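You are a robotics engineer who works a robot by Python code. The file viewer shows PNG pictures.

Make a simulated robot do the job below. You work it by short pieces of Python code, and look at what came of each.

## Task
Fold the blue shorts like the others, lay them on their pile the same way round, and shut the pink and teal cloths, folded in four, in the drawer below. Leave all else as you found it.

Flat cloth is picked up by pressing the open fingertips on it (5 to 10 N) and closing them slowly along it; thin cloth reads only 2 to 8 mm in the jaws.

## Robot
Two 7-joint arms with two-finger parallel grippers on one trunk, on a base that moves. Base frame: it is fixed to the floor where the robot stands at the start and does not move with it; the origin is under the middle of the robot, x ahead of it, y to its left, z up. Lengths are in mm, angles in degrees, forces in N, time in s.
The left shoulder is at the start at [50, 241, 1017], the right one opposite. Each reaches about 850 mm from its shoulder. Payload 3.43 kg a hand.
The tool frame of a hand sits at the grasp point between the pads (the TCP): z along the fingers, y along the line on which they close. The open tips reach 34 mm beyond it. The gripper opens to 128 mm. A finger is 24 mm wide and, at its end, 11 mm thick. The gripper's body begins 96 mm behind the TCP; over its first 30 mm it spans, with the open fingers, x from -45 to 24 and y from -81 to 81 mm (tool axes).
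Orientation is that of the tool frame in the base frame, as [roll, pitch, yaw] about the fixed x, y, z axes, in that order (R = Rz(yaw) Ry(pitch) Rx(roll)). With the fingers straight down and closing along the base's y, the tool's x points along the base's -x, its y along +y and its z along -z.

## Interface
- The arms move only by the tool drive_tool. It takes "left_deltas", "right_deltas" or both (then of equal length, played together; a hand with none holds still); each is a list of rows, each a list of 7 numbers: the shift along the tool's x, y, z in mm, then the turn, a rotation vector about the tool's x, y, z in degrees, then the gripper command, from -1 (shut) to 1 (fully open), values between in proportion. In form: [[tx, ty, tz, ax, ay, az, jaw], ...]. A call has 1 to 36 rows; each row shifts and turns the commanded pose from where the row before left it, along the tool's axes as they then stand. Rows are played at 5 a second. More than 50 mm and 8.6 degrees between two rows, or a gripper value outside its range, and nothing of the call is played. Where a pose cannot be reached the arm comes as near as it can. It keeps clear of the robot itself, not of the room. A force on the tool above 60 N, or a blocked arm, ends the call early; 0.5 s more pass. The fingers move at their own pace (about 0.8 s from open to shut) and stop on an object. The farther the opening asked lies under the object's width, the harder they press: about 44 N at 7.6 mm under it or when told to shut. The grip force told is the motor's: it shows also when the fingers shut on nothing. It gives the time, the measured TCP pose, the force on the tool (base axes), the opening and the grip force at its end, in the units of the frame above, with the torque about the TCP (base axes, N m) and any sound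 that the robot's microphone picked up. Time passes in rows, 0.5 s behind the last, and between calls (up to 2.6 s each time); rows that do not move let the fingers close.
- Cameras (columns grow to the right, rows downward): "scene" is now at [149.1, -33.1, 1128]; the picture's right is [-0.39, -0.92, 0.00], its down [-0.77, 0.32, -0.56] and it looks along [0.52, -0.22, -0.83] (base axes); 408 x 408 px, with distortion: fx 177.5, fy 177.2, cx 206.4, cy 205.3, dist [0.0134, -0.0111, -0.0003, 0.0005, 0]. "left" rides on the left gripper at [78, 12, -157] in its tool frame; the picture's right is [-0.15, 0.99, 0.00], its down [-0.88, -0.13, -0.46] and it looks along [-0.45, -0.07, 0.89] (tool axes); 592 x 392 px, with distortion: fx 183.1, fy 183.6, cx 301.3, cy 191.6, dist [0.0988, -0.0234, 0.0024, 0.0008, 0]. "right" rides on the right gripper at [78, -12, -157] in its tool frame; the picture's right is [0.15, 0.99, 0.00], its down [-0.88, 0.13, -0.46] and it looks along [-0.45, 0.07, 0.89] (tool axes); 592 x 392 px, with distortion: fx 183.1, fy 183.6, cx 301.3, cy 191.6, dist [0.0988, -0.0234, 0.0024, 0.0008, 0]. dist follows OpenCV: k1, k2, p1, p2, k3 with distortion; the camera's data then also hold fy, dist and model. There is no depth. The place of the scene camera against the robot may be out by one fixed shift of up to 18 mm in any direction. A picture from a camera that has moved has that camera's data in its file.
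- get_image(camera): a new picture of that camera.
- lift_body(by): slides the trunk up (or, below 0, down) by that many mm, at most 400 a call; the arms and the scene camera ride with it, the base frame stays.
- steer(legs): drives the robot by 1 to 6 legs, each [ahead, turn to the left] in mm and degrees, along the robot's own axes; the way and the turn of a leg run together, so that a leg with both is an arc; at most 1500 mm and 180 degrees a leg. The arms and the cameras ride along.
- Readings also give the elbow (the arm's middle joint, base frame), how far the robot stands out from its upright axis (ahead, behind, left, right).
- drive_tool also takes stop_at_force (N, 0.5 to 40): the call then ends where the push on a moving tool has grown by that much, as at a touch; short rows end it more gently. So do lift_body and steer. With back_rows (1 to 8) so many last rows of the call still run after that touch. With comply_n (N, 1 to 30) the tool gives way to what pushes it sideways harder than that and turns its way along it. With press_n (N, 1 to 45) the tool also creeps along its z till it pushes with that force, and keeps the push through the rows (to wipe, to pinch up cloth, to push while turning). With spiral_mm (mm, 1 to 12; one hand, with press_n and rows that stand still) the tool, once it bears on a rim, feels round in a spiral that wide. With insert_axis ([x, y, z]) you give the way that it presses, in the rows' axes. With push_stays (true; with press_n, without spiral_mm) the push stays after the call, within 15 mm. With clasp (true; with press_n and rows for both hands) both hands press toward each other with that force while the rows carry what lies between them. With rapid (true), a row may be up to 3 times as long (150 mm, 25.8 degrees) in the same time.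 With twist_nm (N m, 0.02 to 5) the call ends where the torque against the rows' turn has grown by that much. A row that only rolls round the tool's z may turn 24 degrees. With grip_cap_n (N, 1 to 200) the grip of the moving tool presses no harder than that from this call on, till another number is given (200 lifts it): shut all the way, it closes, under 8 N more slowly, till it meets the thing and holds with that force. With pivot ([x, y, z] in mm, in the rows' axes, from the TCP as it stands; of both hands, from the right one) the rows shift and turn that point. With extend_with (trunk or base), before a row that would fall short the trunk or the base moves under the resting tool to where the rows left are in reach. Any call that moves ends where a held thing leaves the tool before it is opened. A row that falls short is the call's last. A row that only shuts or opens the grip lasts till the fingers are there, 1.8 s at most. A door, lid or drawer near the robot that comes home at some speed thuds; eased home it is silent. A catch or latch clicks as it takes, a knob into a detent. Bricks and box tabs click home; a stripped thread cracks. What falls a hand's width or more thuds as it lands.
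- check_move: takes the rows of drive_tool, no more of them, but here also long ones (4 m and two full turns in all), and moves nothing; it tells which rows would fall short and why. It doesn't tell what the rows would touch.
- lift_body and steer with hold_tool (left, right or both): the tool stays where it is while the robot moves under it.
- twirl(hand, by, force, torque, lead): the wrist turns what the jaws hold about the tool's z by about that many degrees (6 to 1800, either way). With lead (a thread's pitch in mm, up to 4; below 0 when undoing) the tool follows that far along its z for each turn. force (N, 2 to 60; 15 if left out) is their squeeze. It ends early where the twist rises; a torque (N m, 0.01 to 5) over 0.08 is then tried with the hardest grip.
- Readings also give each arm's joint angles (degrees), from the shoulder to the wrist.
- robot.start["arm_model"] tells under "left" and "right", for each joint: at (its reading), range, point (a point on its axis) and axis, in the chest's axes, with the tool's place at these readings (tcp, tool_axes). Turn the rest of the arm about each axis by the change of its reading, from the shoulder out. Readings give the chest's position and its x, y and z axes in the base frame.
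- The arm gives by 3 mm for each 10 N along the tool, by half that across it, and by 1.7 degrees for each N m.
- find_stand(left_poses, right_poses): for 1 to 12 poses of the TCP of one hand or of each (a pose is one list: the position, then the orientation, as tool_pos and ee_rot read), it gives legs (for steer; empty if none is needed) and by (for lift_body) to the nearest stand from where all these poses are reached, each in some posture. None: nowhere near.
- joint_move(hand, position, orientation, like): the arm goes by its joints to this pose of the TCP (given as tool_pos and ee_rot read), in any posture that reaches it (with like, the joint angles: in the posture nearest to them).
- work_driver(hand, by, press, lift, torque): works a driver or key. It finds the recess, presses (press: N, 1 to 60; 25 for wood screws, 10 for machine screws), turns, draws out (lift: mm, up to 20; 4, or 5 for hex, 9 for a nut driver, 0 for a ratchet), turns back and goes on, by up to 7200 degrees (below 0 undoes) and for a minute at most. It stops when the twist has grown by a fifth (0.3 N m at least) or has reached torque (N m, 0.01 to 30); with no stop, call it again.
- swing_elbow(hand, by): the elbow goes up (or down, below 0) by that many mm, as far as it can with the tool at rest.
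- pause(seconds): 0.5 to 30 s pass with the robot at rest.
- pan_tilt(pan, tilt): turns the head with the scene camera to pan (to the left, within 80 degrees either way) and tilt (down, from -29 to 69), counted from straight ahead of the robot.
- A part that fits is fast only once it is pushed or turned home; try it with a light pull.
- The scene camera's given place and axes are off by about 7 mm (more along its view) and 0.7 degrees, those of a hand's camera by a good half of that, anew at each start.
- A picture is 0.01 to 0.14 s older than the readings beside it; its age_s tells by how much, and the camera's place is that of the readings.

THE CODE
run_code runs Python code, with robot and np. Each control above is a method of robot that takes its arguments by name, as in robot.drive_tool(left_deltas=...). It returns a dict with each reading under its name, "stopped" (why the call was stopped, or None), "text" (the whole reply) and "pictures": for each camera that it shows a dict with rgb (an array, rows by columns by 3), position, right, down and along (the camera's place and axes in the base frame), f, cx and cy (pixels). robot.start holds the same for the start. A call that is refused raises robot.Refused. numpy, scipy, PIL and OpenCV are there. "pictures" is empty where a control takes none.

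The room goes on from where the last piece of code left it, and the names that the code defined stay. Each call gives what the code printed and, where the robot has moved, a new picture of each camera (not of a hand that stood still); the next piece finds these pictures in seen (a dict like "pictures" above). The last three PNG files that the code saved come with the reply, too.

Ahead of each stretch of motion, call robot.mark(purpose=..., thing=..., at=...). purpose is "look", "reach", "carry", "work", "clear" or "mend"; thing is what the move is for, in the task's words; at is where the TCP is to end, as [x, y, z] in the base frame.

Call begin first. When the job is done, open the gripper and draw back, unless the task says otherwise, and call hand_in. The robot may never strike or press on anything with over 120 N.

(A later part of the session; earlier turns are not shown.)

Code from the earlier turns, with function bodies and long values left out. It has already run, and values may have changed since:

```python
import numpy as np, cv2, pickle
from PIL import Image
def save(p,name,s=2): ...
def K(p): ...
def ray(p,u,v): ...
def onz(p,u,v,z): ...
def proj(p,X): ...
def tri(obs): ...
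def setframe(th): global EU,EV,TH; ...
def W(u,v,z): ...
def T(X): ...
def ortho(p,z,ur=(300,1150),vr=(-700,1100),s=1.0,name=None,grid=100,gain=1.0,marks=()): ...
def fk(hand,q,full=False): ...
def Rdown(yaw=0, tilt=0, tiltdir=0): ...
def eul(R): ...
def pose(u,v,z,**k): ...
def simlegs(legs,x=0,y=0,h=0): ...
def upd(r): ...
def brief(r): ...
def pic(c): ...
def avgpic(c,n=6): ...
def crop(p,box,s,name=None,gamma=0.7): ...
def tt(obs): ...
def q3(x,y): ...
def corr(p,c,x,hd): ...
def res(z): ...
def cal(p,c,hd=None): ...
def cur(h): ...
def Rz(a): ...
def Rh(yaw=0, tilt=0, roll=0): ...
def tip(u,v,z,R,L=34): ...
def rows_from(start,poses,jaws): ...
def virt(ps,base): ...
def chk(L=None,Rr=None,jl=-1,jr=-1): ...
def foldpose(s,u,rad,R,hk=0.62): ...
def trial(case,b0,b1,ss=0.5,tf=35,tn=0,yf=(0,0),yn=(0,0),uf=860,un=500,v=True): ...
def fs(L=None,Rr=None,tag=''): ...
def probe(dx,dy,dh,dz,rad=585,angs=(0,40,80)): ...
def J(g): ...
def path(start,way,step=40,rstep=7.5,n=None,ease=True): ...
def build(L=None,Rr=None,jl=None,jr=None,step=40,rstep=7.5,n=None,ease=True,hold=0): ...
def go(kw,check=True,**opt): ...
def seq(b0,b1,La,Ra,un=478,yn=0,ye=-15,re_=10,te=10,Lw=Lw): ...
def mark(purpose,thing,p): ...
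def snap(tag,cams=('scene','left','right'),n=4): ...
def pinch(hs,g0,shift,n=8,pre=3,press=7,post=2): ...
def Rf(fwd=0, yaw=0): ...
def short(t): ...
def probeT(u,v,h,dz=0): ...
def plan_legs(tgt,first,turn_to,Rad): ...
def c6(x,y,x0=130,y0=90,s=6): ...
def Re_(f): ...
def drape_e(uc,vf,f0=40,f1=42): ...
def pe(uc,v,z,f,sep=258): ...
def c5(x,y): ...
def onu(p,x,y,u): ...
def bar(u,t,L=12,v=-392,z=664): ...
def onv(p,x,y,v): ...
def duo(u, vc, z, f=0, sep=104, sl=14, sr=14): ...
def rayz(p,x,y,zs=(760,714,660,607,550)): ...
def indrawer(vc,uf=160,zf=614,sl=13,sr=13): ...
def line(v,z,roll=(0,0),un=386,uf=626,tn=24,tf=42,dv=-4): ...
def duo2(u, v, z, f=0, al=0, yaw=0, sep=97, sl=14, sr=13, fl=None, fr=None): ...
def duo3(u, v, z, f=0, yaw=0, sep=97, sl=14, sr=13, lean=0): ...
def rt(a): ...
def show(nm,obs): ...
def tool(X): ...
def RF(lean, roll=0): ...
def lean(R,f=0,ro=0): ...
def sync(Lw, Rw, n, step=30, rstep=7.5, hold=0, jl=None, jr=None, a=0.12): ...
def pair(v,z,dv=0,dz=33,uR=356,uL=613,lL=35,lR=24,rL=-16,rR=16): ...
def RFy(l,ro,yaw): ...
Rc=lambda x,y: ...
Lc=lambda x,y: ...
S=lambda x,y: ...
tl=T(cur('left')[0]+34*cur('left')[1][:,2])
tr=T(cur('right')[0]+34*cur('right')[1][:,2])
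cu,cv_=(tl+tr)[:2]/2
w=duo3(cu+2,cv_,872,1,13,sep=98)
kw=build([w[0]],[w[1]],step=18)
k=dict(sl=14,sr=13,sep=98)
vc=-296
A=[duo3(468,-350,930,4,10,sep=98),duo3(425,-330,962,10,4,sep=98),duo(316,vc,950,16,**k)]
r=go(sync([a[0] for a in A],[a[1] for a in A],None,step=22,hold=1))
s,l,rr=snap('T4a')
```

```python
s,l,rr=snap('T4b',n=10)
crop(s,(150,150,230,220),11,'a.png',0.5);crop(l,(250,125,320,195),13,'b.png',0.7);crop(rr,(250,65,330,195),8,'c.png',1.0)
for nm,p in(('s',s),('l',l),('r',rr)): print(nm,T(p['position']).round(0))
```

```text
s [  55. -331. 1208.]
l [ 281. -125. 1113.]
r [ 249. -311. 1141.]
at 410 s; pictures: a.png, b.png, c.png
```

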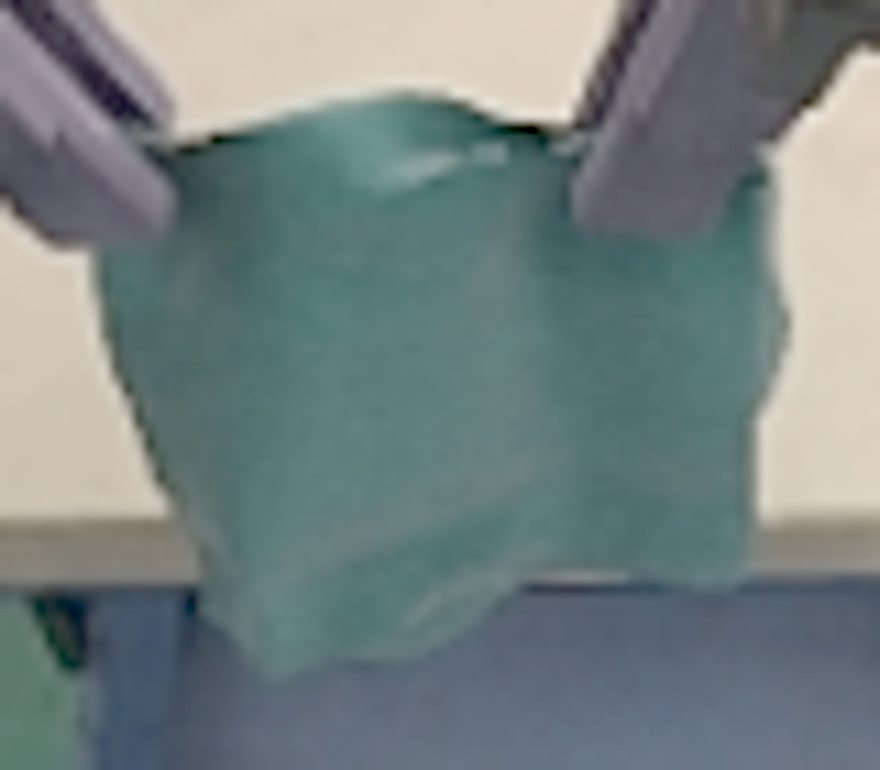

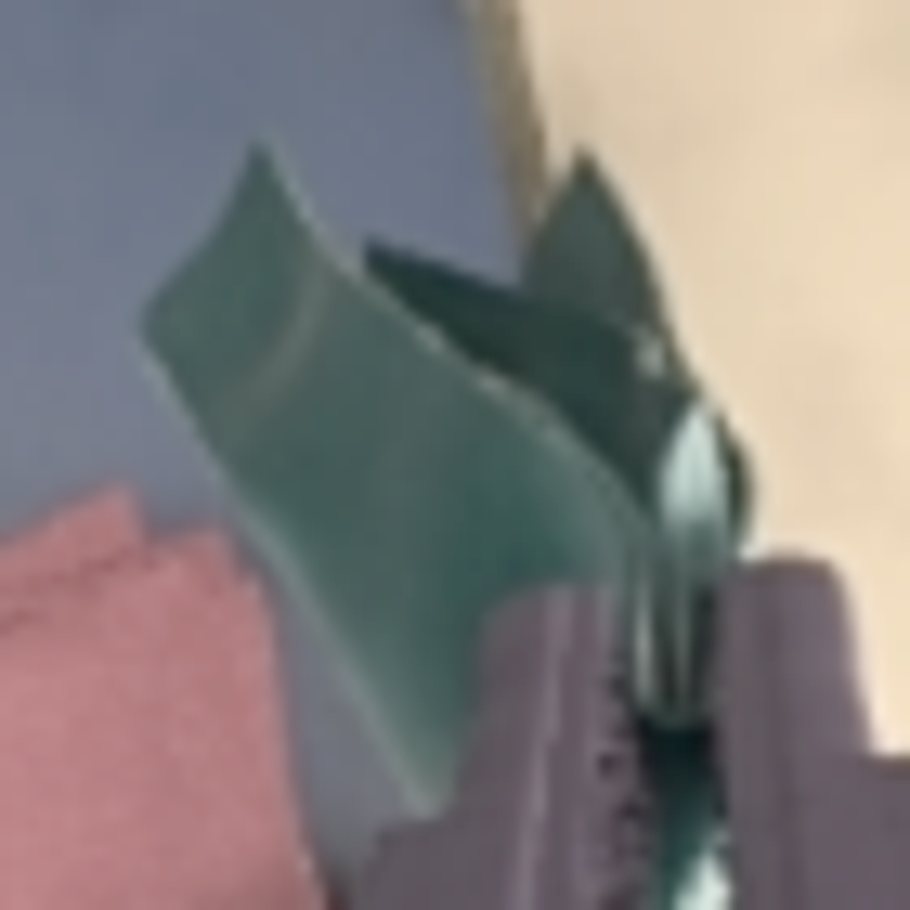

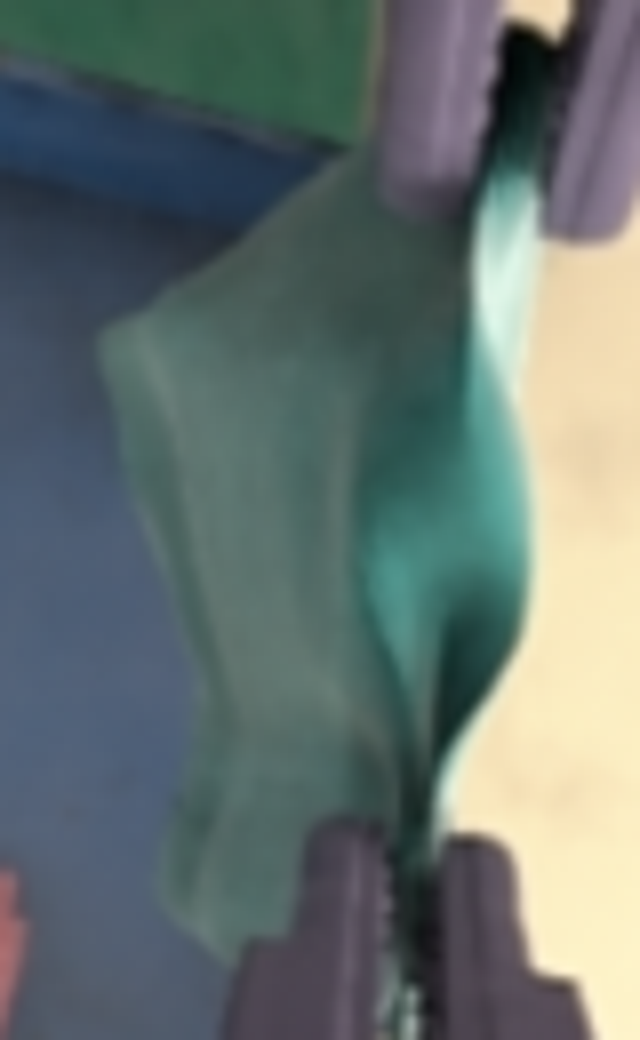

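```python
S=lambda x,y:(s,*c6(x,y,150,150,11));Lc=lambda x,y:(l,*c6(x,y,250,125,13));Rc=lambda x,y:(rr,*c6(x,y,250,65,8))
print('near crimp',tt([S(272,682),Lc(142,322),Rc(98,345)]))
print('near corner',tt([S(203,615),Lc(258,140)]))
print('near right',tt([S(735,585),Rc(160,895)]))
print('near mid',tt([S(530,583),Rc(205,680)]))
for nm,q in(('inner',Lc(365,243)),('far',Lc(582,147))): print(nm,[T(onz(*q,z)).round(0).tolist() for z in (810,820,830)])
# reach of a drape away from the robot
for fs in [(10,12,18,24,28,30),(14,16,22,28,32,34)]:
    ws=[duo(200,vc,860,6,**k)]+[duo(u,vc,z,f,**k) for (u,z),f in zip([(135,775),(150,752),(190,735),(230,700),(262,664),(280,642)],fs)]
    print(fs,short(chk([w[0] for w in ws],[w[1] for w in ws])['text']))
for f in (-10,-5,0,5):
    ws=[duo(200,vc,860,0,**k),duo(140,vc,775,f,**k),duo(160,vc,750,f,**k)]
    print(f,short(chk([w[0] for w in ws],[w[1] for w in ws])['text']))
```

```text
near crimp (array([ 281.8, -262.6,  818.6]), [[0.8, 0.1], [-0.6, 0.2], [1.0, -1.4]])
near corner (array([ 302.9, -243.3,  817.1]), [[0.3, -0.3], [-0.7, -0.4]])
near right (array([ 300. , -368.8,  830.7]), [[0.5, -0.2], [-0.1, -0.8]])
near mid (array([ 306.3, -322.4,  823. ]), [[1.0, -0.2], [-0.1, -1.6]])
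inner [[314.0, -264.0, 810.0], [313.0, -260.0, 820.0], [312.0, -255.0, 830.0]]
far [[346.0, -259.0, 810.0], [344.0, -255.0, 820.0], [342.0, -250.0, 830.0]]
(10, 12, 18, 24, 28, 30) [('left', '2, 3 ', 'joint 4 at its end (1 is at the shoulder)', '65.0')]
(14, 16, 22, 28, 32, 34) [('left', '2, 3, 4 ', 'joint 4 at its end (1 is at the shoulder)', '74.0'), ('right', '2 ', 'joint 4 at its end (1 is at the shoulder)', '25.0')]
-10 every row is in reach
-5 every row is in reach
0 every row is in reach
5 [('left', '2 ', 'joint 4 at its end (1 is at the shoulder)', '12.0')]
at 410 s; pictures: scene
```

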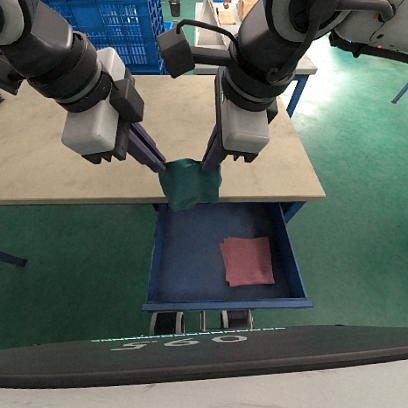

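```python
B=[duo(314,vc,860,23,**k),duo(322,vc,775,34,**k),duo(319,vc,754,34,**k),duo(292,vc,744,31,**k),duo(262,vc,730,26,**k)]
kw1=sync([a[0] for a in B],[a[1] for a in B],None,step=18)
mark('carry','teal cloth',duo(158,vc,641,13,**k)[1])
r=go(kw1)
s,l,rr=snap('T4c',n=6)
save(s,'s.png',2)
Image.fromarray(np.vstack([crop(l,(220,60,420,250),4,None,0.6),crop(rr,(220,20,420,220),4,None,0.6)])).save('h.png')
```

```text
rows 18 sep 98.0 98.0 max turn 2.6
t=413.6 stop=None
 left T=[ 248.9 -238.7  758.9] F=[-0.1 -0.4 -1.2] gap=8.2 gf=39.8 q=[69.7, 41.2, -106.8, 133.4, 29.0, -69.8, 10.1]
 right T=[ 248.3 -352.9  759.7] F=[-1.9 -0.3  0.6] gap=5.6 gf=7.5 q=[72.6, 28.3, -109.0, 129.7, -149.0, 77.0, 21.5]
 base [-106. -326.] hd 2.0 chest z 1119
  >left joints allow a turn about the tool's z of: [220.0, -230.0]
  >right joints allow a turn about the tool's z of: [180.0, -240.0]
at 414 s; pictures: scene, right, left, s.png, h.png
```

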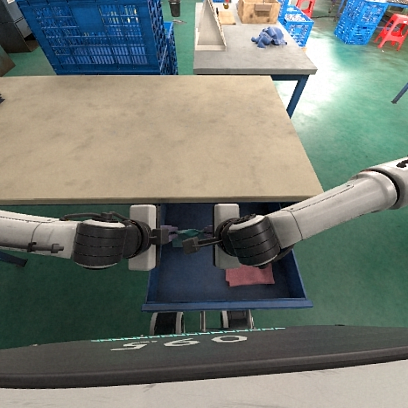

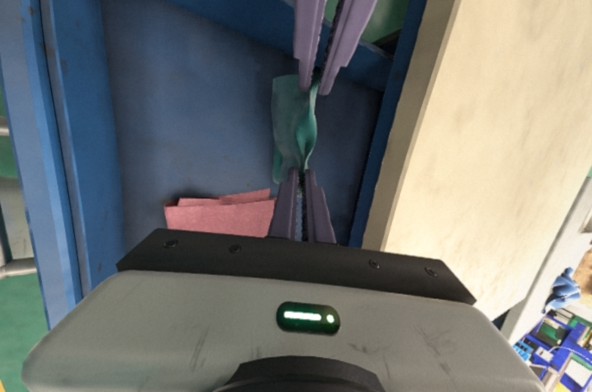

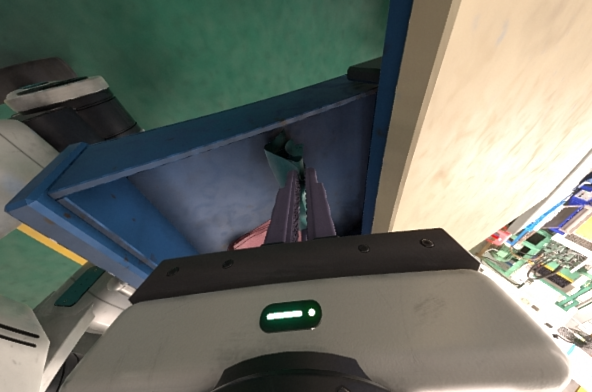

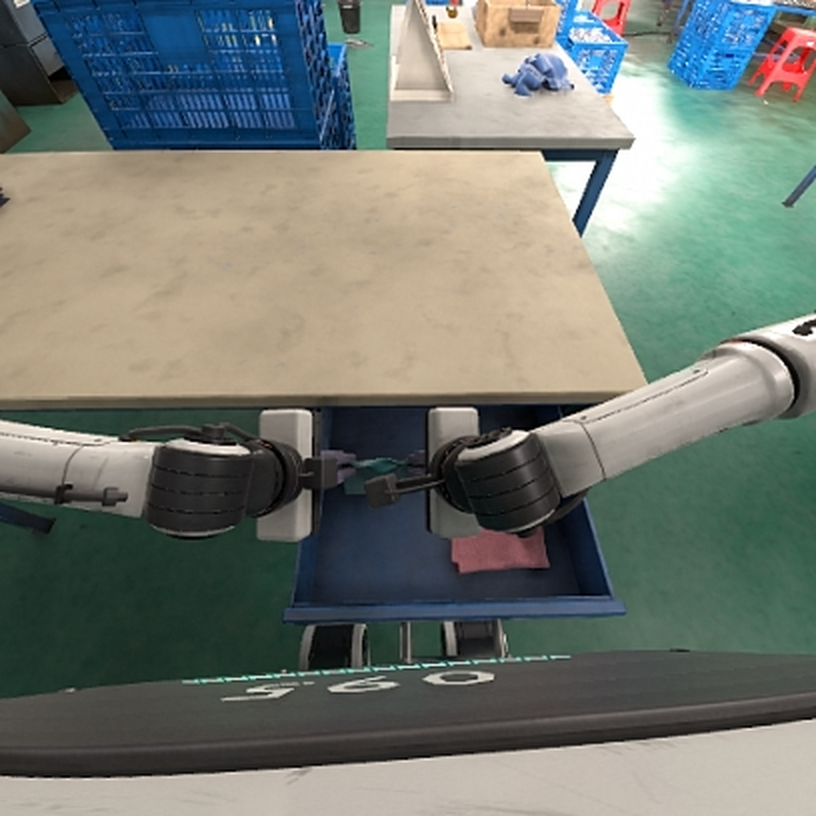

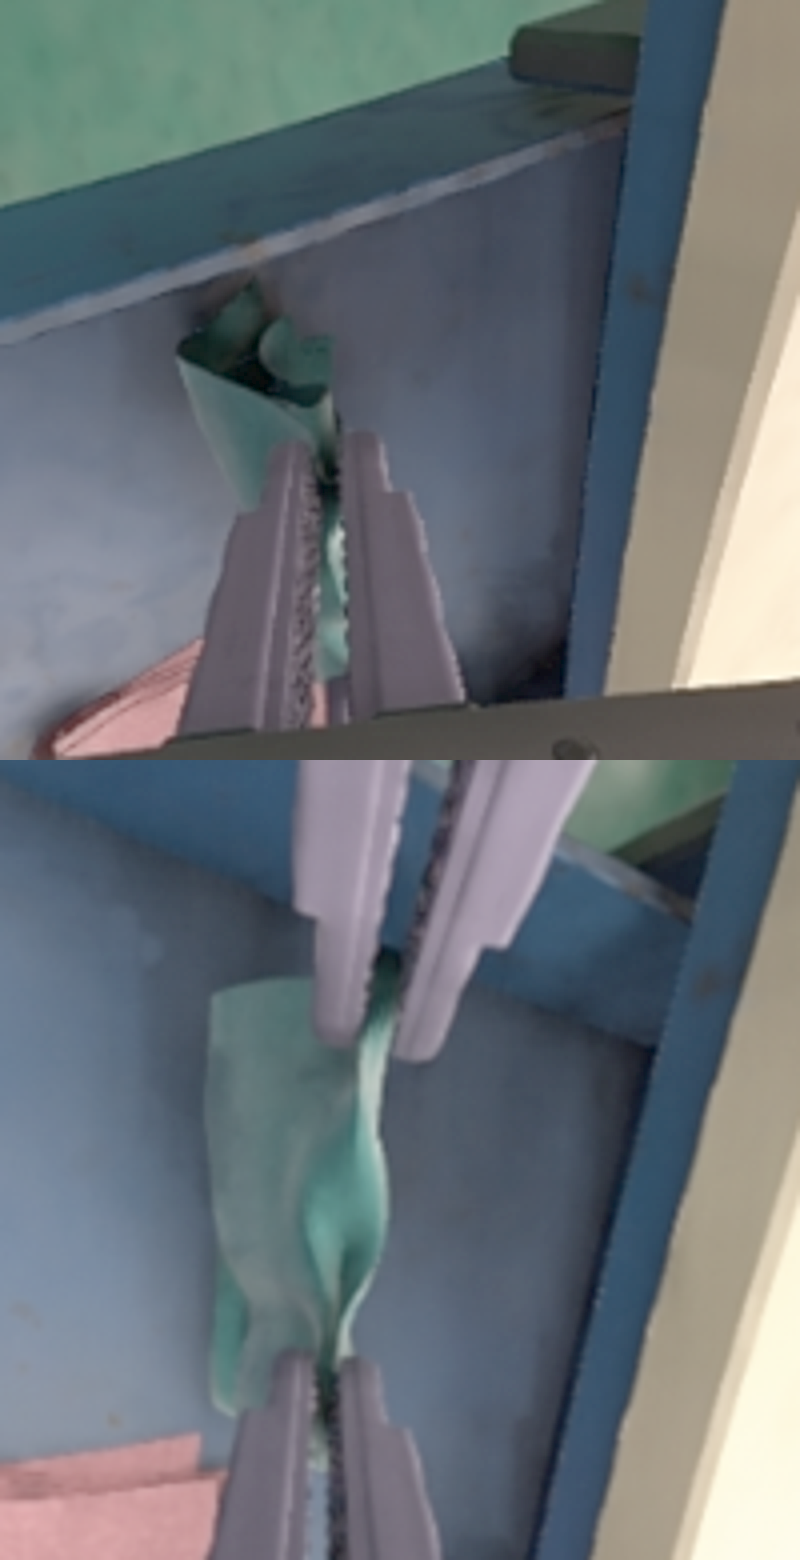

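```python
s,l,rr=snap('T4d',n=14)
crop(s,(160,215,225,260),14,'a.png',0.45);crop(l,(250,120,320,190),13,'b.png',0.5);crop(rr,(255,60,330,200),8,'c.png',0.6)
for nm,p in(('s',s),('l',l),('r',rr)): print(nm,T(p['position']).round(0))
Rc=lambda x,y:(rr,*c6(x,y,255,60,8));Lc=lambda x,y:(l,*c6(x,y,250,120,13))
for u in (240,260,280,300,320):
    print(u,[((proj(rr,W(u,v,622))[0]-[255,60])*8).round(0).tolist() for v in (-235,-370)],((proj(l,W(u,-235,622))[0]-[250,120])*13).round(0))
```

```text
s [  55. -331. 1209.]
l [ 200. -125.  885.]
r [ 162. -312.  907.]
240 [[50.0, 145.0], [-2.0, 926.0]] [ 15. 284.]
260 [[161.0, 181.0], [97.0, 931.0]] [182. 227.]
280 [[263.0, 214.0], [188.0, 935.0]] [342. 171.]
300 [[358.0, 245.0], [274.0, 939.0]] [495. 117.]
320 [[447.0, 272.0], [354.0, 942.0]] [642.  65.]
at 414 s; pictures: a.png, b.png, c.png
```

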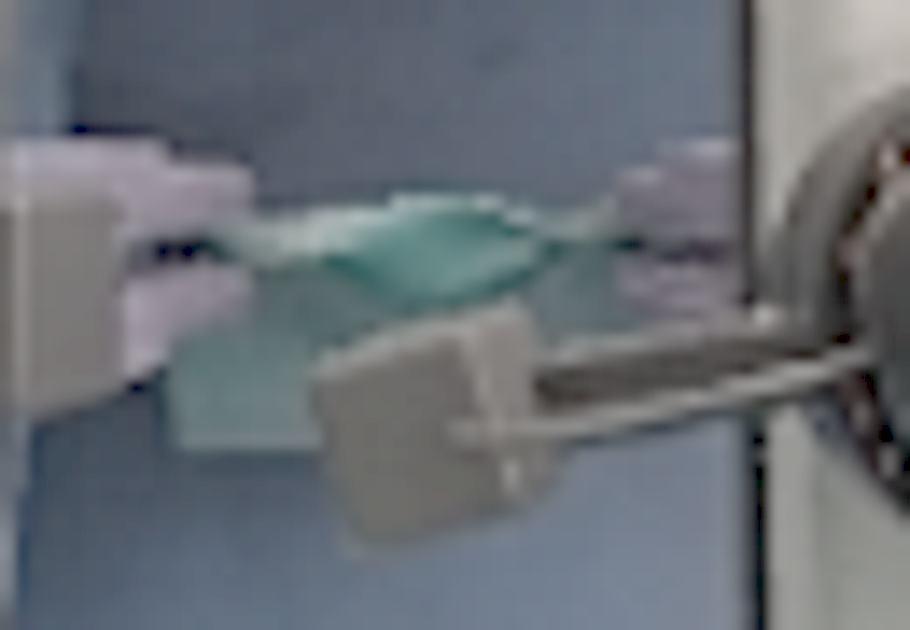

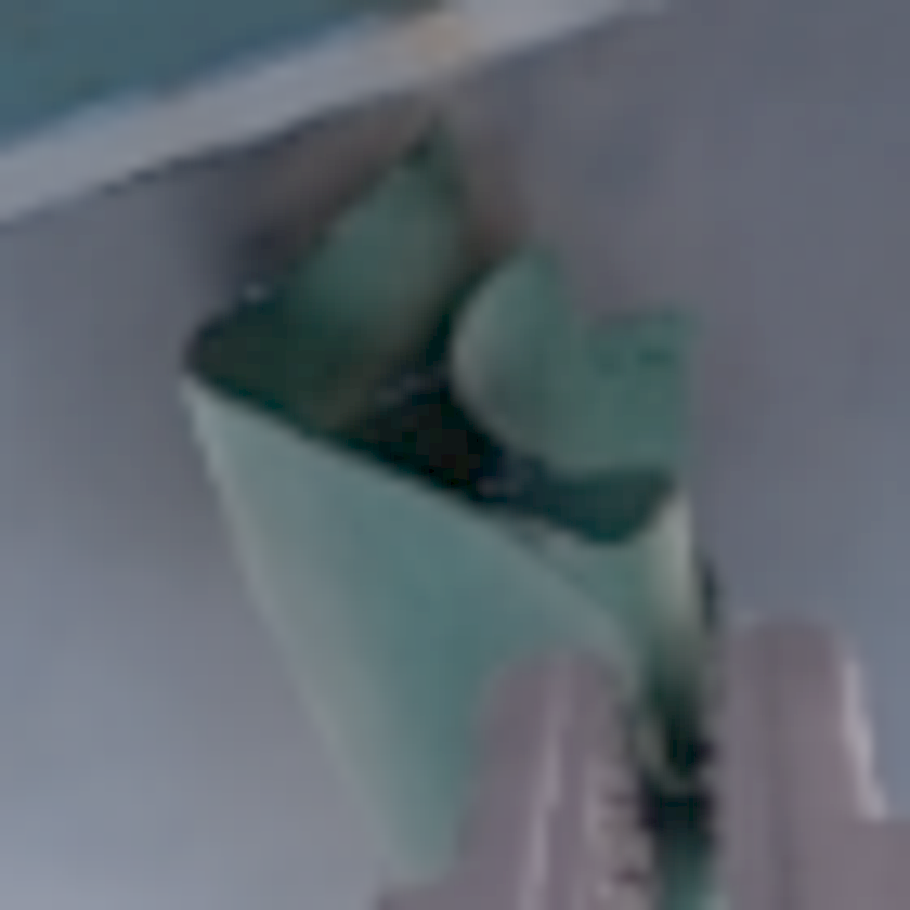

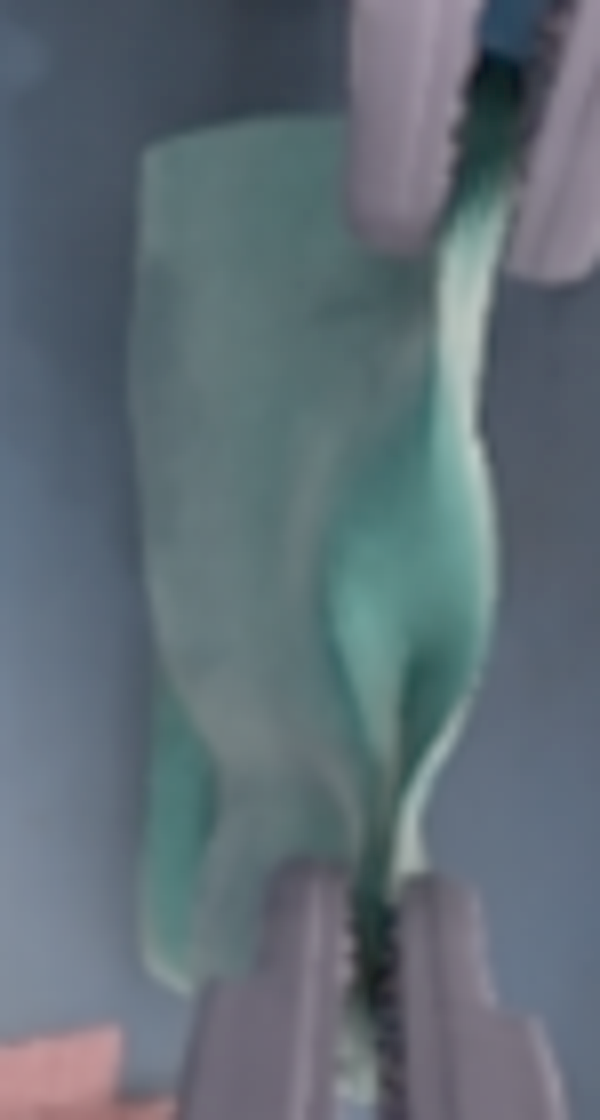

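```python
def seq(fs,pts): return [duo(u,vc,z,f,**k) for (u,z),f in zip(pts,fs)]
pts=[(305,752),(345,756),(310,738),(265,722),(220,694),(182,662),(158,641)]
for fs in [(36,48,46,38,26,18,13),(40,55,52,42,28,18,13),(33,44,40,30,20,14,13)]:
    ws=seq(fs,pts)
    print(fs,'here',short(chk([w[0] for w in ws],[w[1] for w in ws])['text']))
    try:
        b=(-172,-328,2.0)
        print('   backed',short(chk(virt([w[0] for w in ws],b),virt([w[1] for w in ws],b))['text']))
    except Exception as e: print(e)
print([ (j['range']) for j in robot.start['arm_model']['right']['joints']] if 'joints' in robot.start['arm_model']['right'] else robot.start['arm_model']['right'].keys())
```

```text
(36, 48, 46, 38, 26, 18, 13) here every row is in reach
   backed every row is in reach
(40, 55, 52, 42, 28, 18, 13) here [('right', '2, 3 ', 'joint 3, 5 at its end (1 is at the shoulder)', '8.0')]
   backed [('right', '2, 3 ', 'joint 3, 5 at its end (1 is at the shoulder)', '9.0')]
(33, 44, 40, 30, 20, 14, 13) here every row is in reach
   backed every row is in reach
dict_keys(['at', 'range', 'point', 'axis', 'slides', 'tcp', 'tool_axes'])
at 414 s; pictures: scene
```

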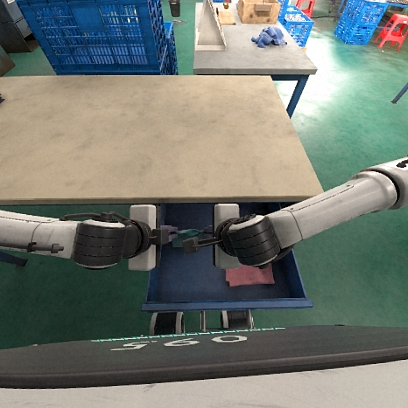

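```python
ws=seq((31,41,48),[(276,750),(303,760),(320,754)])
mark('mend','teal cloth',ws[-1][1])
r=go(sync([w[0] for w in ws],[w[1] for w in ws],None,step=14,rstep=4.5,hold=0))
if r is not None:
    s,l,rr=snap('T4e',n=8)
    crop(s,(150,185,235,260),11,'a.png',0.45);crop(l,(230,110,330,200),10,'b.png',0.5);crop(rr,(235,50,335,200),7,'c.png',0.6)
    for nm,p in(('s',s),('l',l),('r',rr)): print(nm,T(p['position']).round(0))
```

```text
rows 8 sep 98.0 98.0 max turn 3.4
t=415.8 stop=None
 left T=[ 295.4 -239.4  776.1] F=[-0.8 -1.9 -0.2] gap=8.2 gf=39.4 q=[64.6, 40.4, -111.0, 132.4, -1.6, -74.4, 15.3]
 right T=[ 295.4 -352.9  776.8] F=[-2.1 -0.9 -0.7] gap=5.4 gf=7.2 q=[98.4, 3.1, -142.1, 128.5, -163.7, 78.8, 61.9]
 base [-106. -326.] hd 2.0 chest z 1118
  >left joints allow a turn about the tool's z of: [220.0, -240.0]
  >right joints allow a turn about the tool's z of: [110.0, -240.0]
s [  55. -331. 1208.]
l [ 203. -125.  874.]
r [ 161. -312.  882.]
at 417 s; pictures: scene, right, left, a.png, b.png, c.png
```

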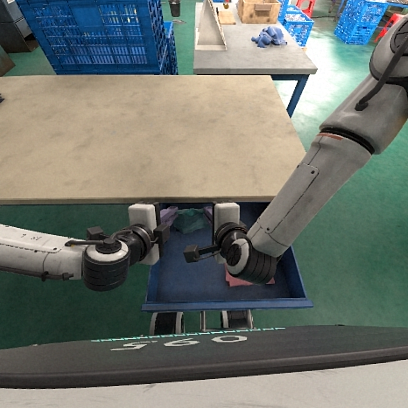

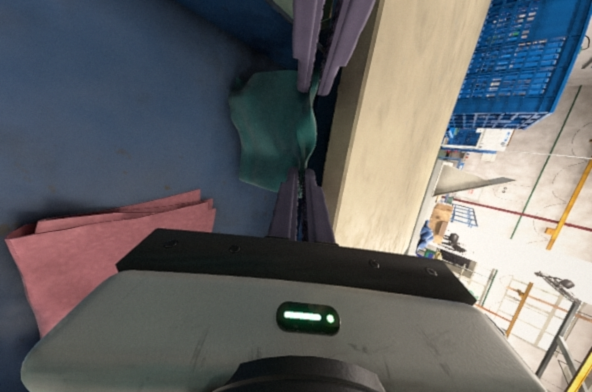

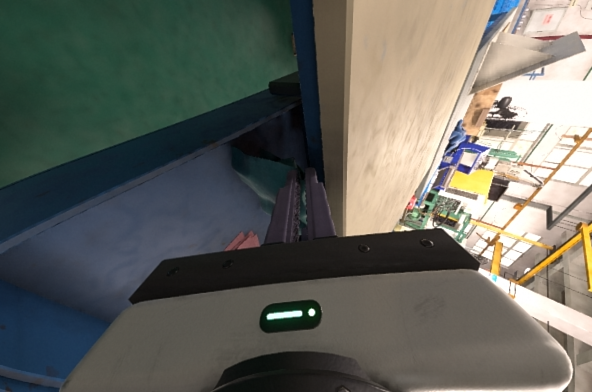

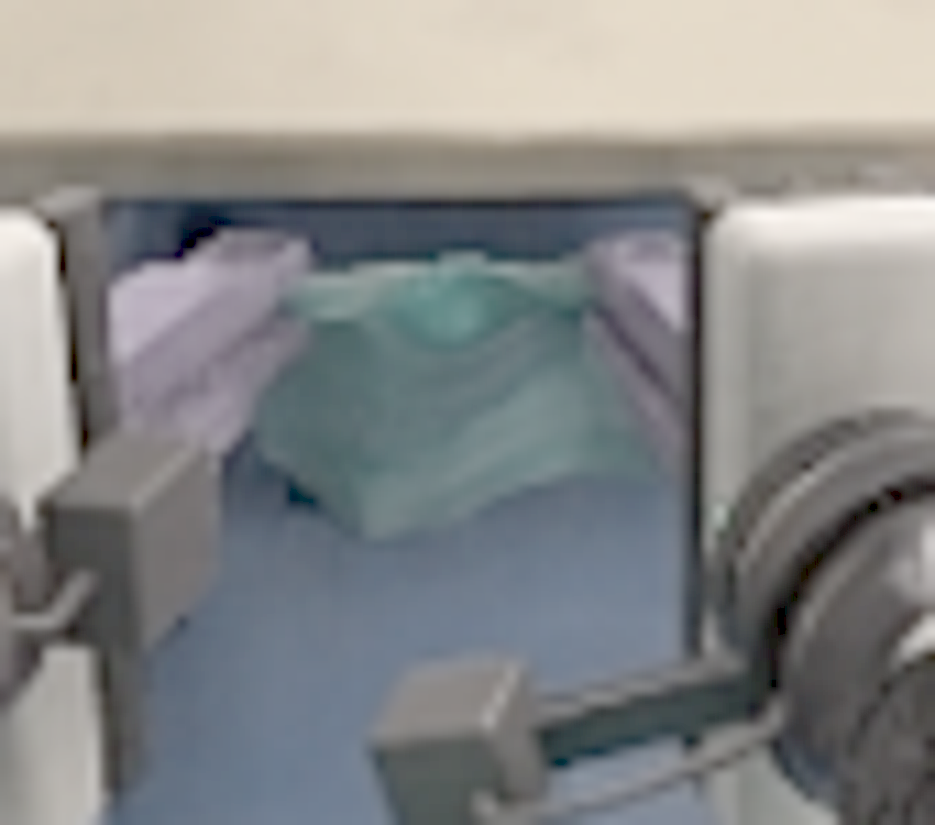

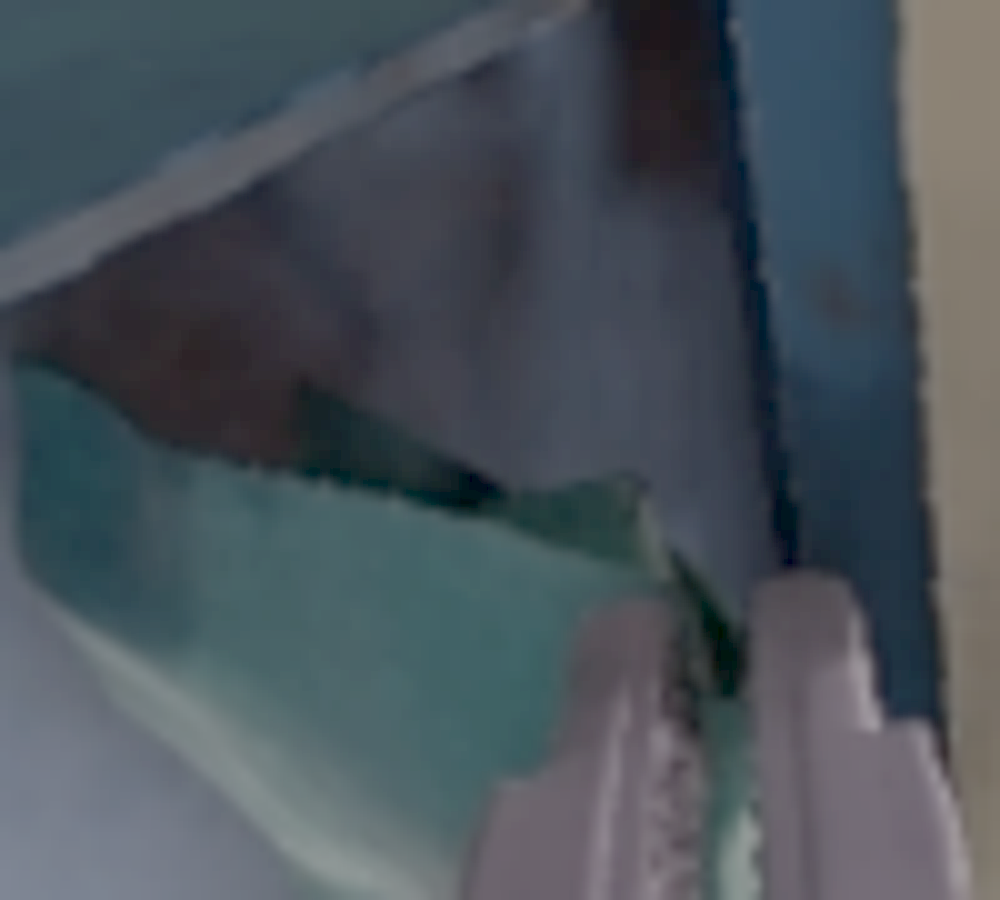

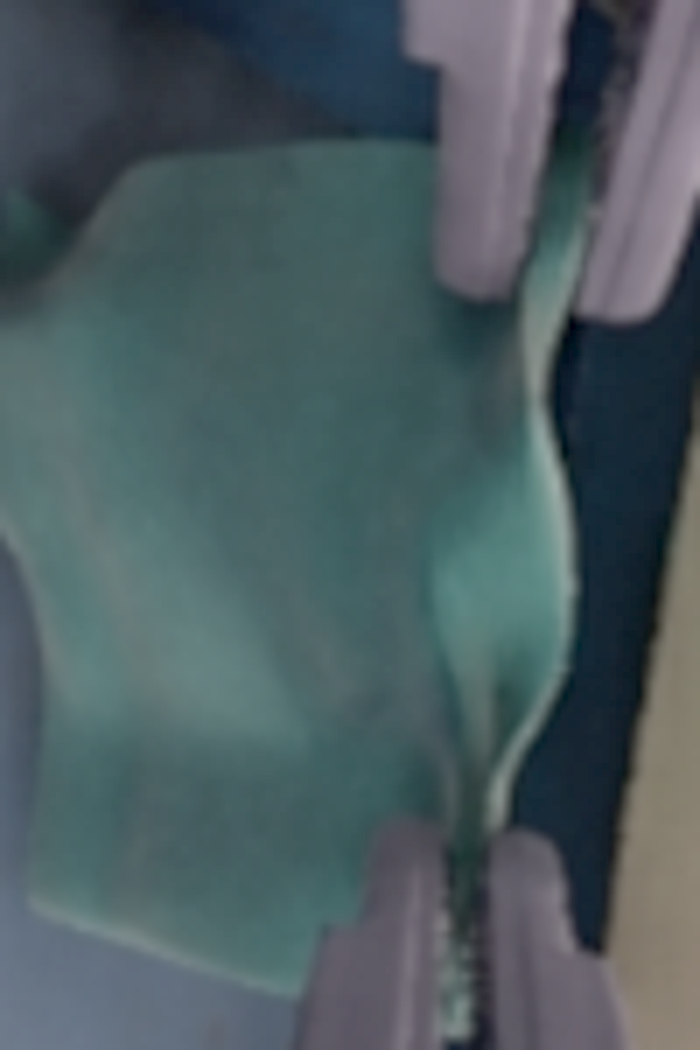

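```python
s,l,rr=snap('T4f',n=14)
crop(s,(160,195,225,245),14,'a.png',0.45);crop(l,(215,120,325,215),9,'b.png',0.45);crop(rr,(215,55,325,200),7,'c.png',0.6)
S=lambda x,y:(s,*c6(x,y,150,185,11));Lc=lambda x,y:(l,*c6(x,y,230,110,10));Rc=lambda x,y:(rr,*c6(x,y,235,50,7))
def show(nm,obs):
    X,e=tt(obs);print(nm,X,e,'s',((proj(s,W(*X))[0]-[160,195])*14).round(0),'l',((proj(l,W(*X))[0]-[215,120])*9).round(0),'r',((proj(rr,W(*X))[0]-[215,55])*7).round(0));return X
show('nearest',[S(375,540),Lc(20,570)])
show('left corner',[S(287,495),Lc(15,355)])
show('left knee',[S(250,430),Rc(135,162)])
show('right end',[S(650,478),Rc(30,905)])
show('mid',[S(540,480),Rc(45,700)]);
```

```text
nearest [ 304.  -264.9  625.9] [[-0.0, 0.0], [0.1, -0.0]] s [331. 541.] l [149. 419.] r [ 93. 285.]
left corner [ 318.5 -235.9  626.1] [[-0.0, 0.4], [1.0, -0.3]] s [219. 490.] l [153. 223.] r [168. 138.]
left knee [ 352.5 -219.4  609.5] [[0.1, -0.1], [-0.2, -0.5]] s [174. 399.] l [225.  24.] r [270. 120.]
right end [ 281.9 -354.5  703.2] [[1.4, 1.9], [5.7, -3.4]] s [700. 488.] l [ 496. 1041.] r [206. 843.]
mid [ 297.8 -323.7  675.2] [[1.5, 1.0], [3.0, -3.8]] s [562. 478.] l [412. 795.] r [203. 636.]
at 417 s; pictures: a.png, b.png, c.png
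```

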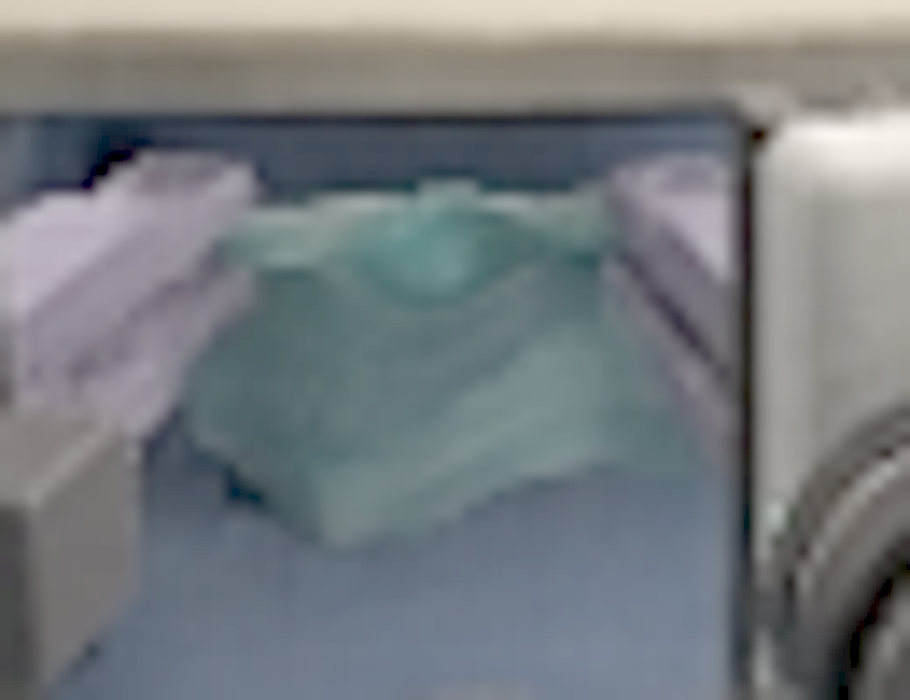

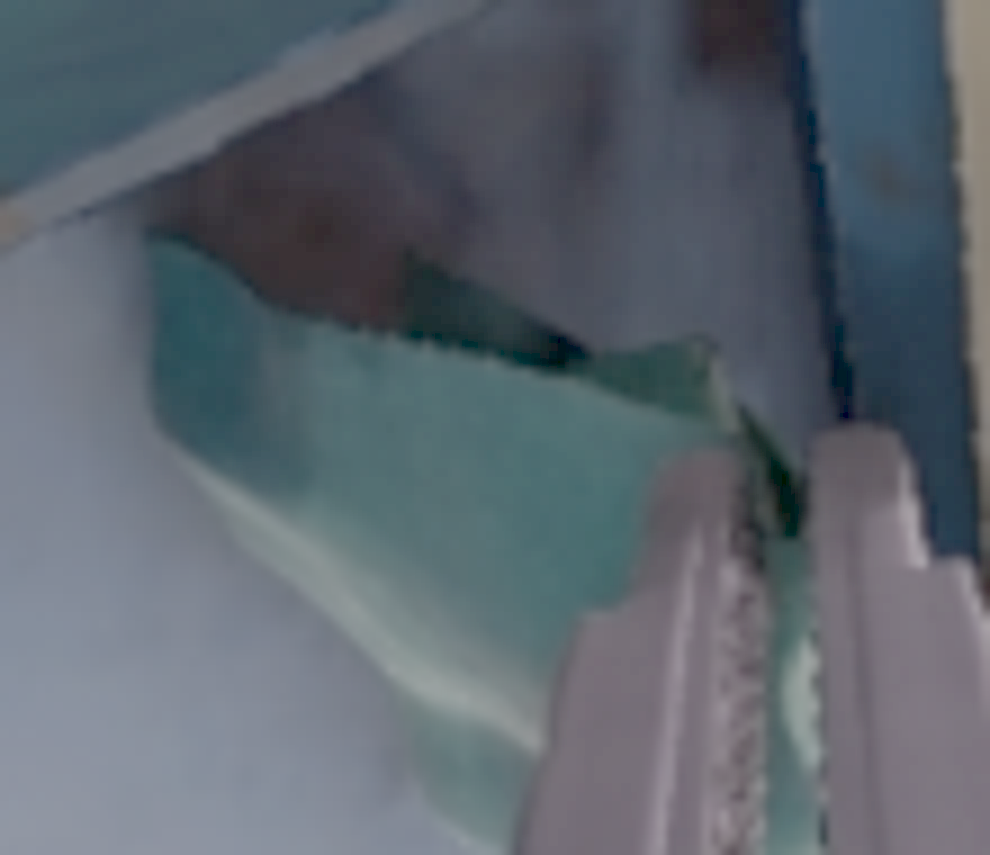

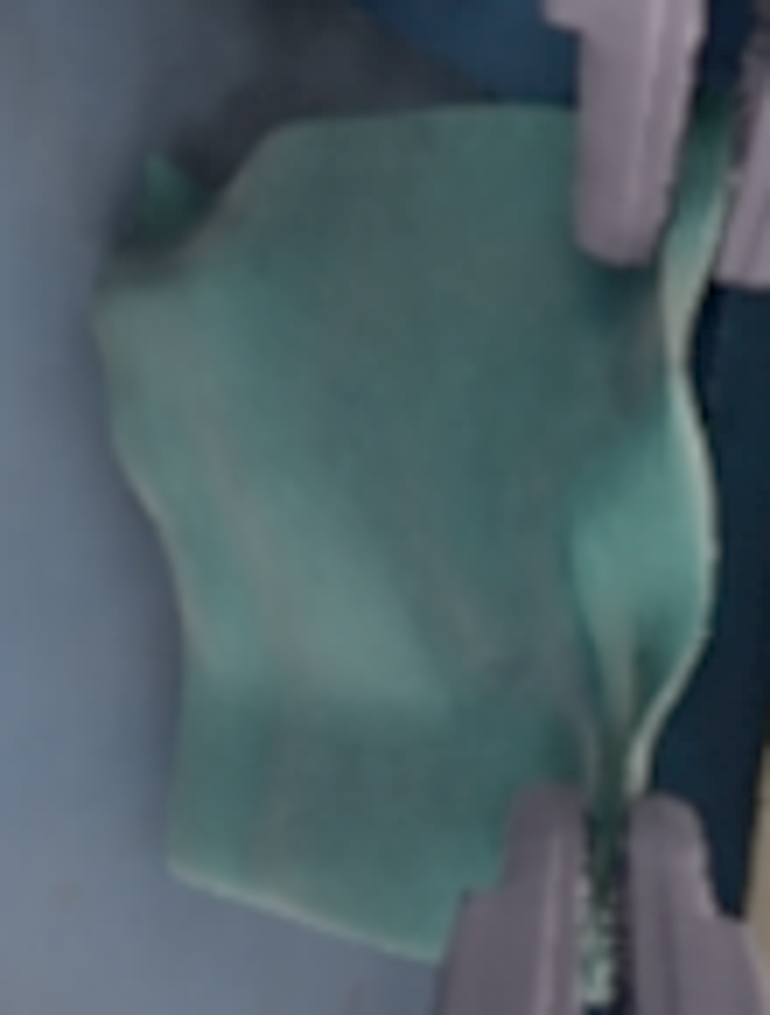

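```python
S=lambda x,y:(s,*c6(x,y,160,195,14));Lc=lambda x,y:(l,*c6(x,y,215,120,9));Rc=lambda x,y:(rr,*c6(x,y,215,55,7))
show('right end',[Lc(430,815),Rc(170,868)])
show('mid',[Lc(400,690),Rc(188,680)])
show('crimp',[Lc(157,420),Rc(93,305)])
show('corner',[Lc(148,232),Rc(153,152)])
for nm,q in(('inner',Lc(408,252)),('far',Lc(712,338))): print(nm,[T(onz(*q,z)).round(0).tolist() for z in (625,645,670,700)])
for z in (625,635,645): print(z,'right end',T(onz(*Rc(170,868),z)).round(0),'crease',T(onz(*Rc(245,895),z+20)).round(0))
```

```text
right end [ 321.8 -376.6  629. ] [[0.2, -0.0], [-0.3, -0.1]] s [773. 464.] l [428. 811.] r [165. 864.]
mid [ 320.6 -334.8  636.9] [[-0.6, 0.1], [0.8, 0.2]] s [609. 458.] l [390. 687.] r [190. 678.]
crimp [ 306.2 -267.1  621.4] [[-0.2, 0.0], [0.3, 0.1]] s [342. 540.] l [151. 416.] r [ 92. 302.]
corner [ 318.1 -237.7  621.7] [[-0.4, 0.0], [0.5, 0.2]] s [228. 498.] l [140. 228.] r [153. 151.]
inner [[362.0, -262.0, 625.0], [350.0, -251.0, 645.0], [334.0, -237.0, 670.0], [315.0, -221.0, 700.0]]
far [[434.0, -320.0, 625.0], [416.0, -304.0, 645.0], [393.0, -285.0, 670.0], [365.0, -261.0, 700.0]]
625 right end [ 325. -378.  625.] crease [ 331. -380.  645.]
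635 right end [ 318. -375.  635.] crease [ 324. -377.  655.]
645 right end [ 312. -373.  645.] crease [ 317. -374.  665.]
at 417 s; pictures: none, as the robot has not moved
```

```python
ws=seq((46,40,34),[(278,738),(244,718),(232,708)])
kw={'left_deltas':rows_from(cur('left'),[w[0] for w in ws],-1),'right_deltas':rows_from(cur('right'),[w[1] for w in ws],-1)}
print(np.round(kw['right_deltas'],1));c=robot.check_move(**kw);print(short(c['text']))
for fs in [(44,36,29),(42,34,27),(41,33,25)]:
    ws=seq(fs,[(277,738),(243,718),(231,708)])
    kw={'left_deltas':rows_from(cur('left'),[w[0] for w in ws],-1),'right_deltas':rows_from(cur('right'),[w[1] for w in ws],-1)}
    print(fs,short(robot.check_move(**kw)['text']))
```

```text
[[  4.7 -39.3 -19.5   2.    0.    0.3  -1. ]
 [  2.3 -34.5 -10.1   5.8   0.    1.3  -1. ]
 [ -0.  -12.2   0.1   5.8  -0.    1.3  -1. ]]
every row is in reach
(44, 36, 29) every row is in reach
(42, 34, 27) every row is in reach
(41, 33, 25) every row is in reach
at 417 s; pictures: scene
```

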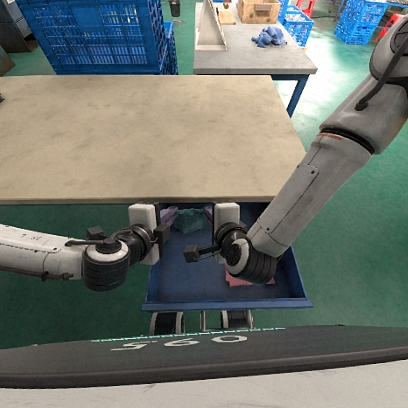

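```python
ws=seq((45,38,31),[(276,738),(242,719),(231,709)])
kw={'left_deltas':rows_from(cur('left'),[w[0] for w in ws],-1),'right_deltas':rows_from(cur('right'),[w[1] for w in ws],-1)}
mark('carry','teal cloth',duo(158,vc,641,13,**k)[1])
r=go(kw)
s,l,rr=snap('T4g',n=10)
crop(l,(240,110,360,230),8,'b.png',0.45);crop(rr,(240,50,360,200),7,'c.png',0.6)
for nm,p in(('s',s),('l',l),('r',rr)): print(nm,T(p['position']).round(0))
for u in (240,260,280,300,320):
    print(u,[((proj(rr,W(u,v,624))[0]-[240,50])*7).round(0).tolist() for v in (-235,-375)],[((proj(l,W(u,v,624))[0]-[240,110])*8).round(0).tolist() for v in (-235,-375)])
```

```text
t=417.7 stop=None
 left T=[ 214.2 -238.4  737.3] F=[ 0.5 -1.7 -0.5] gap=8.2 gf=39.0 q=[61.5, 40.7, -111.2, 136.7, 11.9, -75.2, 15.4]
 right T=[ 214.  -353.1  736.7] F=[-1.1  1.   1. ] gap=5.4 gf=7.2 q=[93.8, 4.4, -139.2, 132.2, -156.2, 71.7, 61.2]
 base [-106. -326.] hd 2.0 chest z 1118
  >left joints allow a turn about the tool's z of: [230.0, -240.0]
  >right joints allow a turn about the tool's z of: [150.0, -250.0]
s [  55. -331. 1208.]
l [ 155. -125.  859.]
r [ 116. -313.  877.]
240 [[315.0, 214.0], [242.0, 931.0]] [[264.0, 251.0], [408.0, 795.0]]
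260 [[403.0, 247.0], [321.0, 932.0]] [[362.0, 211.0], [477.0, 755.0]]
280 [[484.0, 277.0], [395.0, 933.0]] [[454.0, 173.0], [544.0, 717.0]]
300 [[558.0, 304.0], [463.0, 933.0]] [[543.0, 137.0], [609.0, 681.0]]
320 [[627.0, 328.0], [526.0, 933.0]] [[628.0, 101.0], [672.0, 645.0]]
at 418 s; pictures: scene, right, left, b.png, c.png
```

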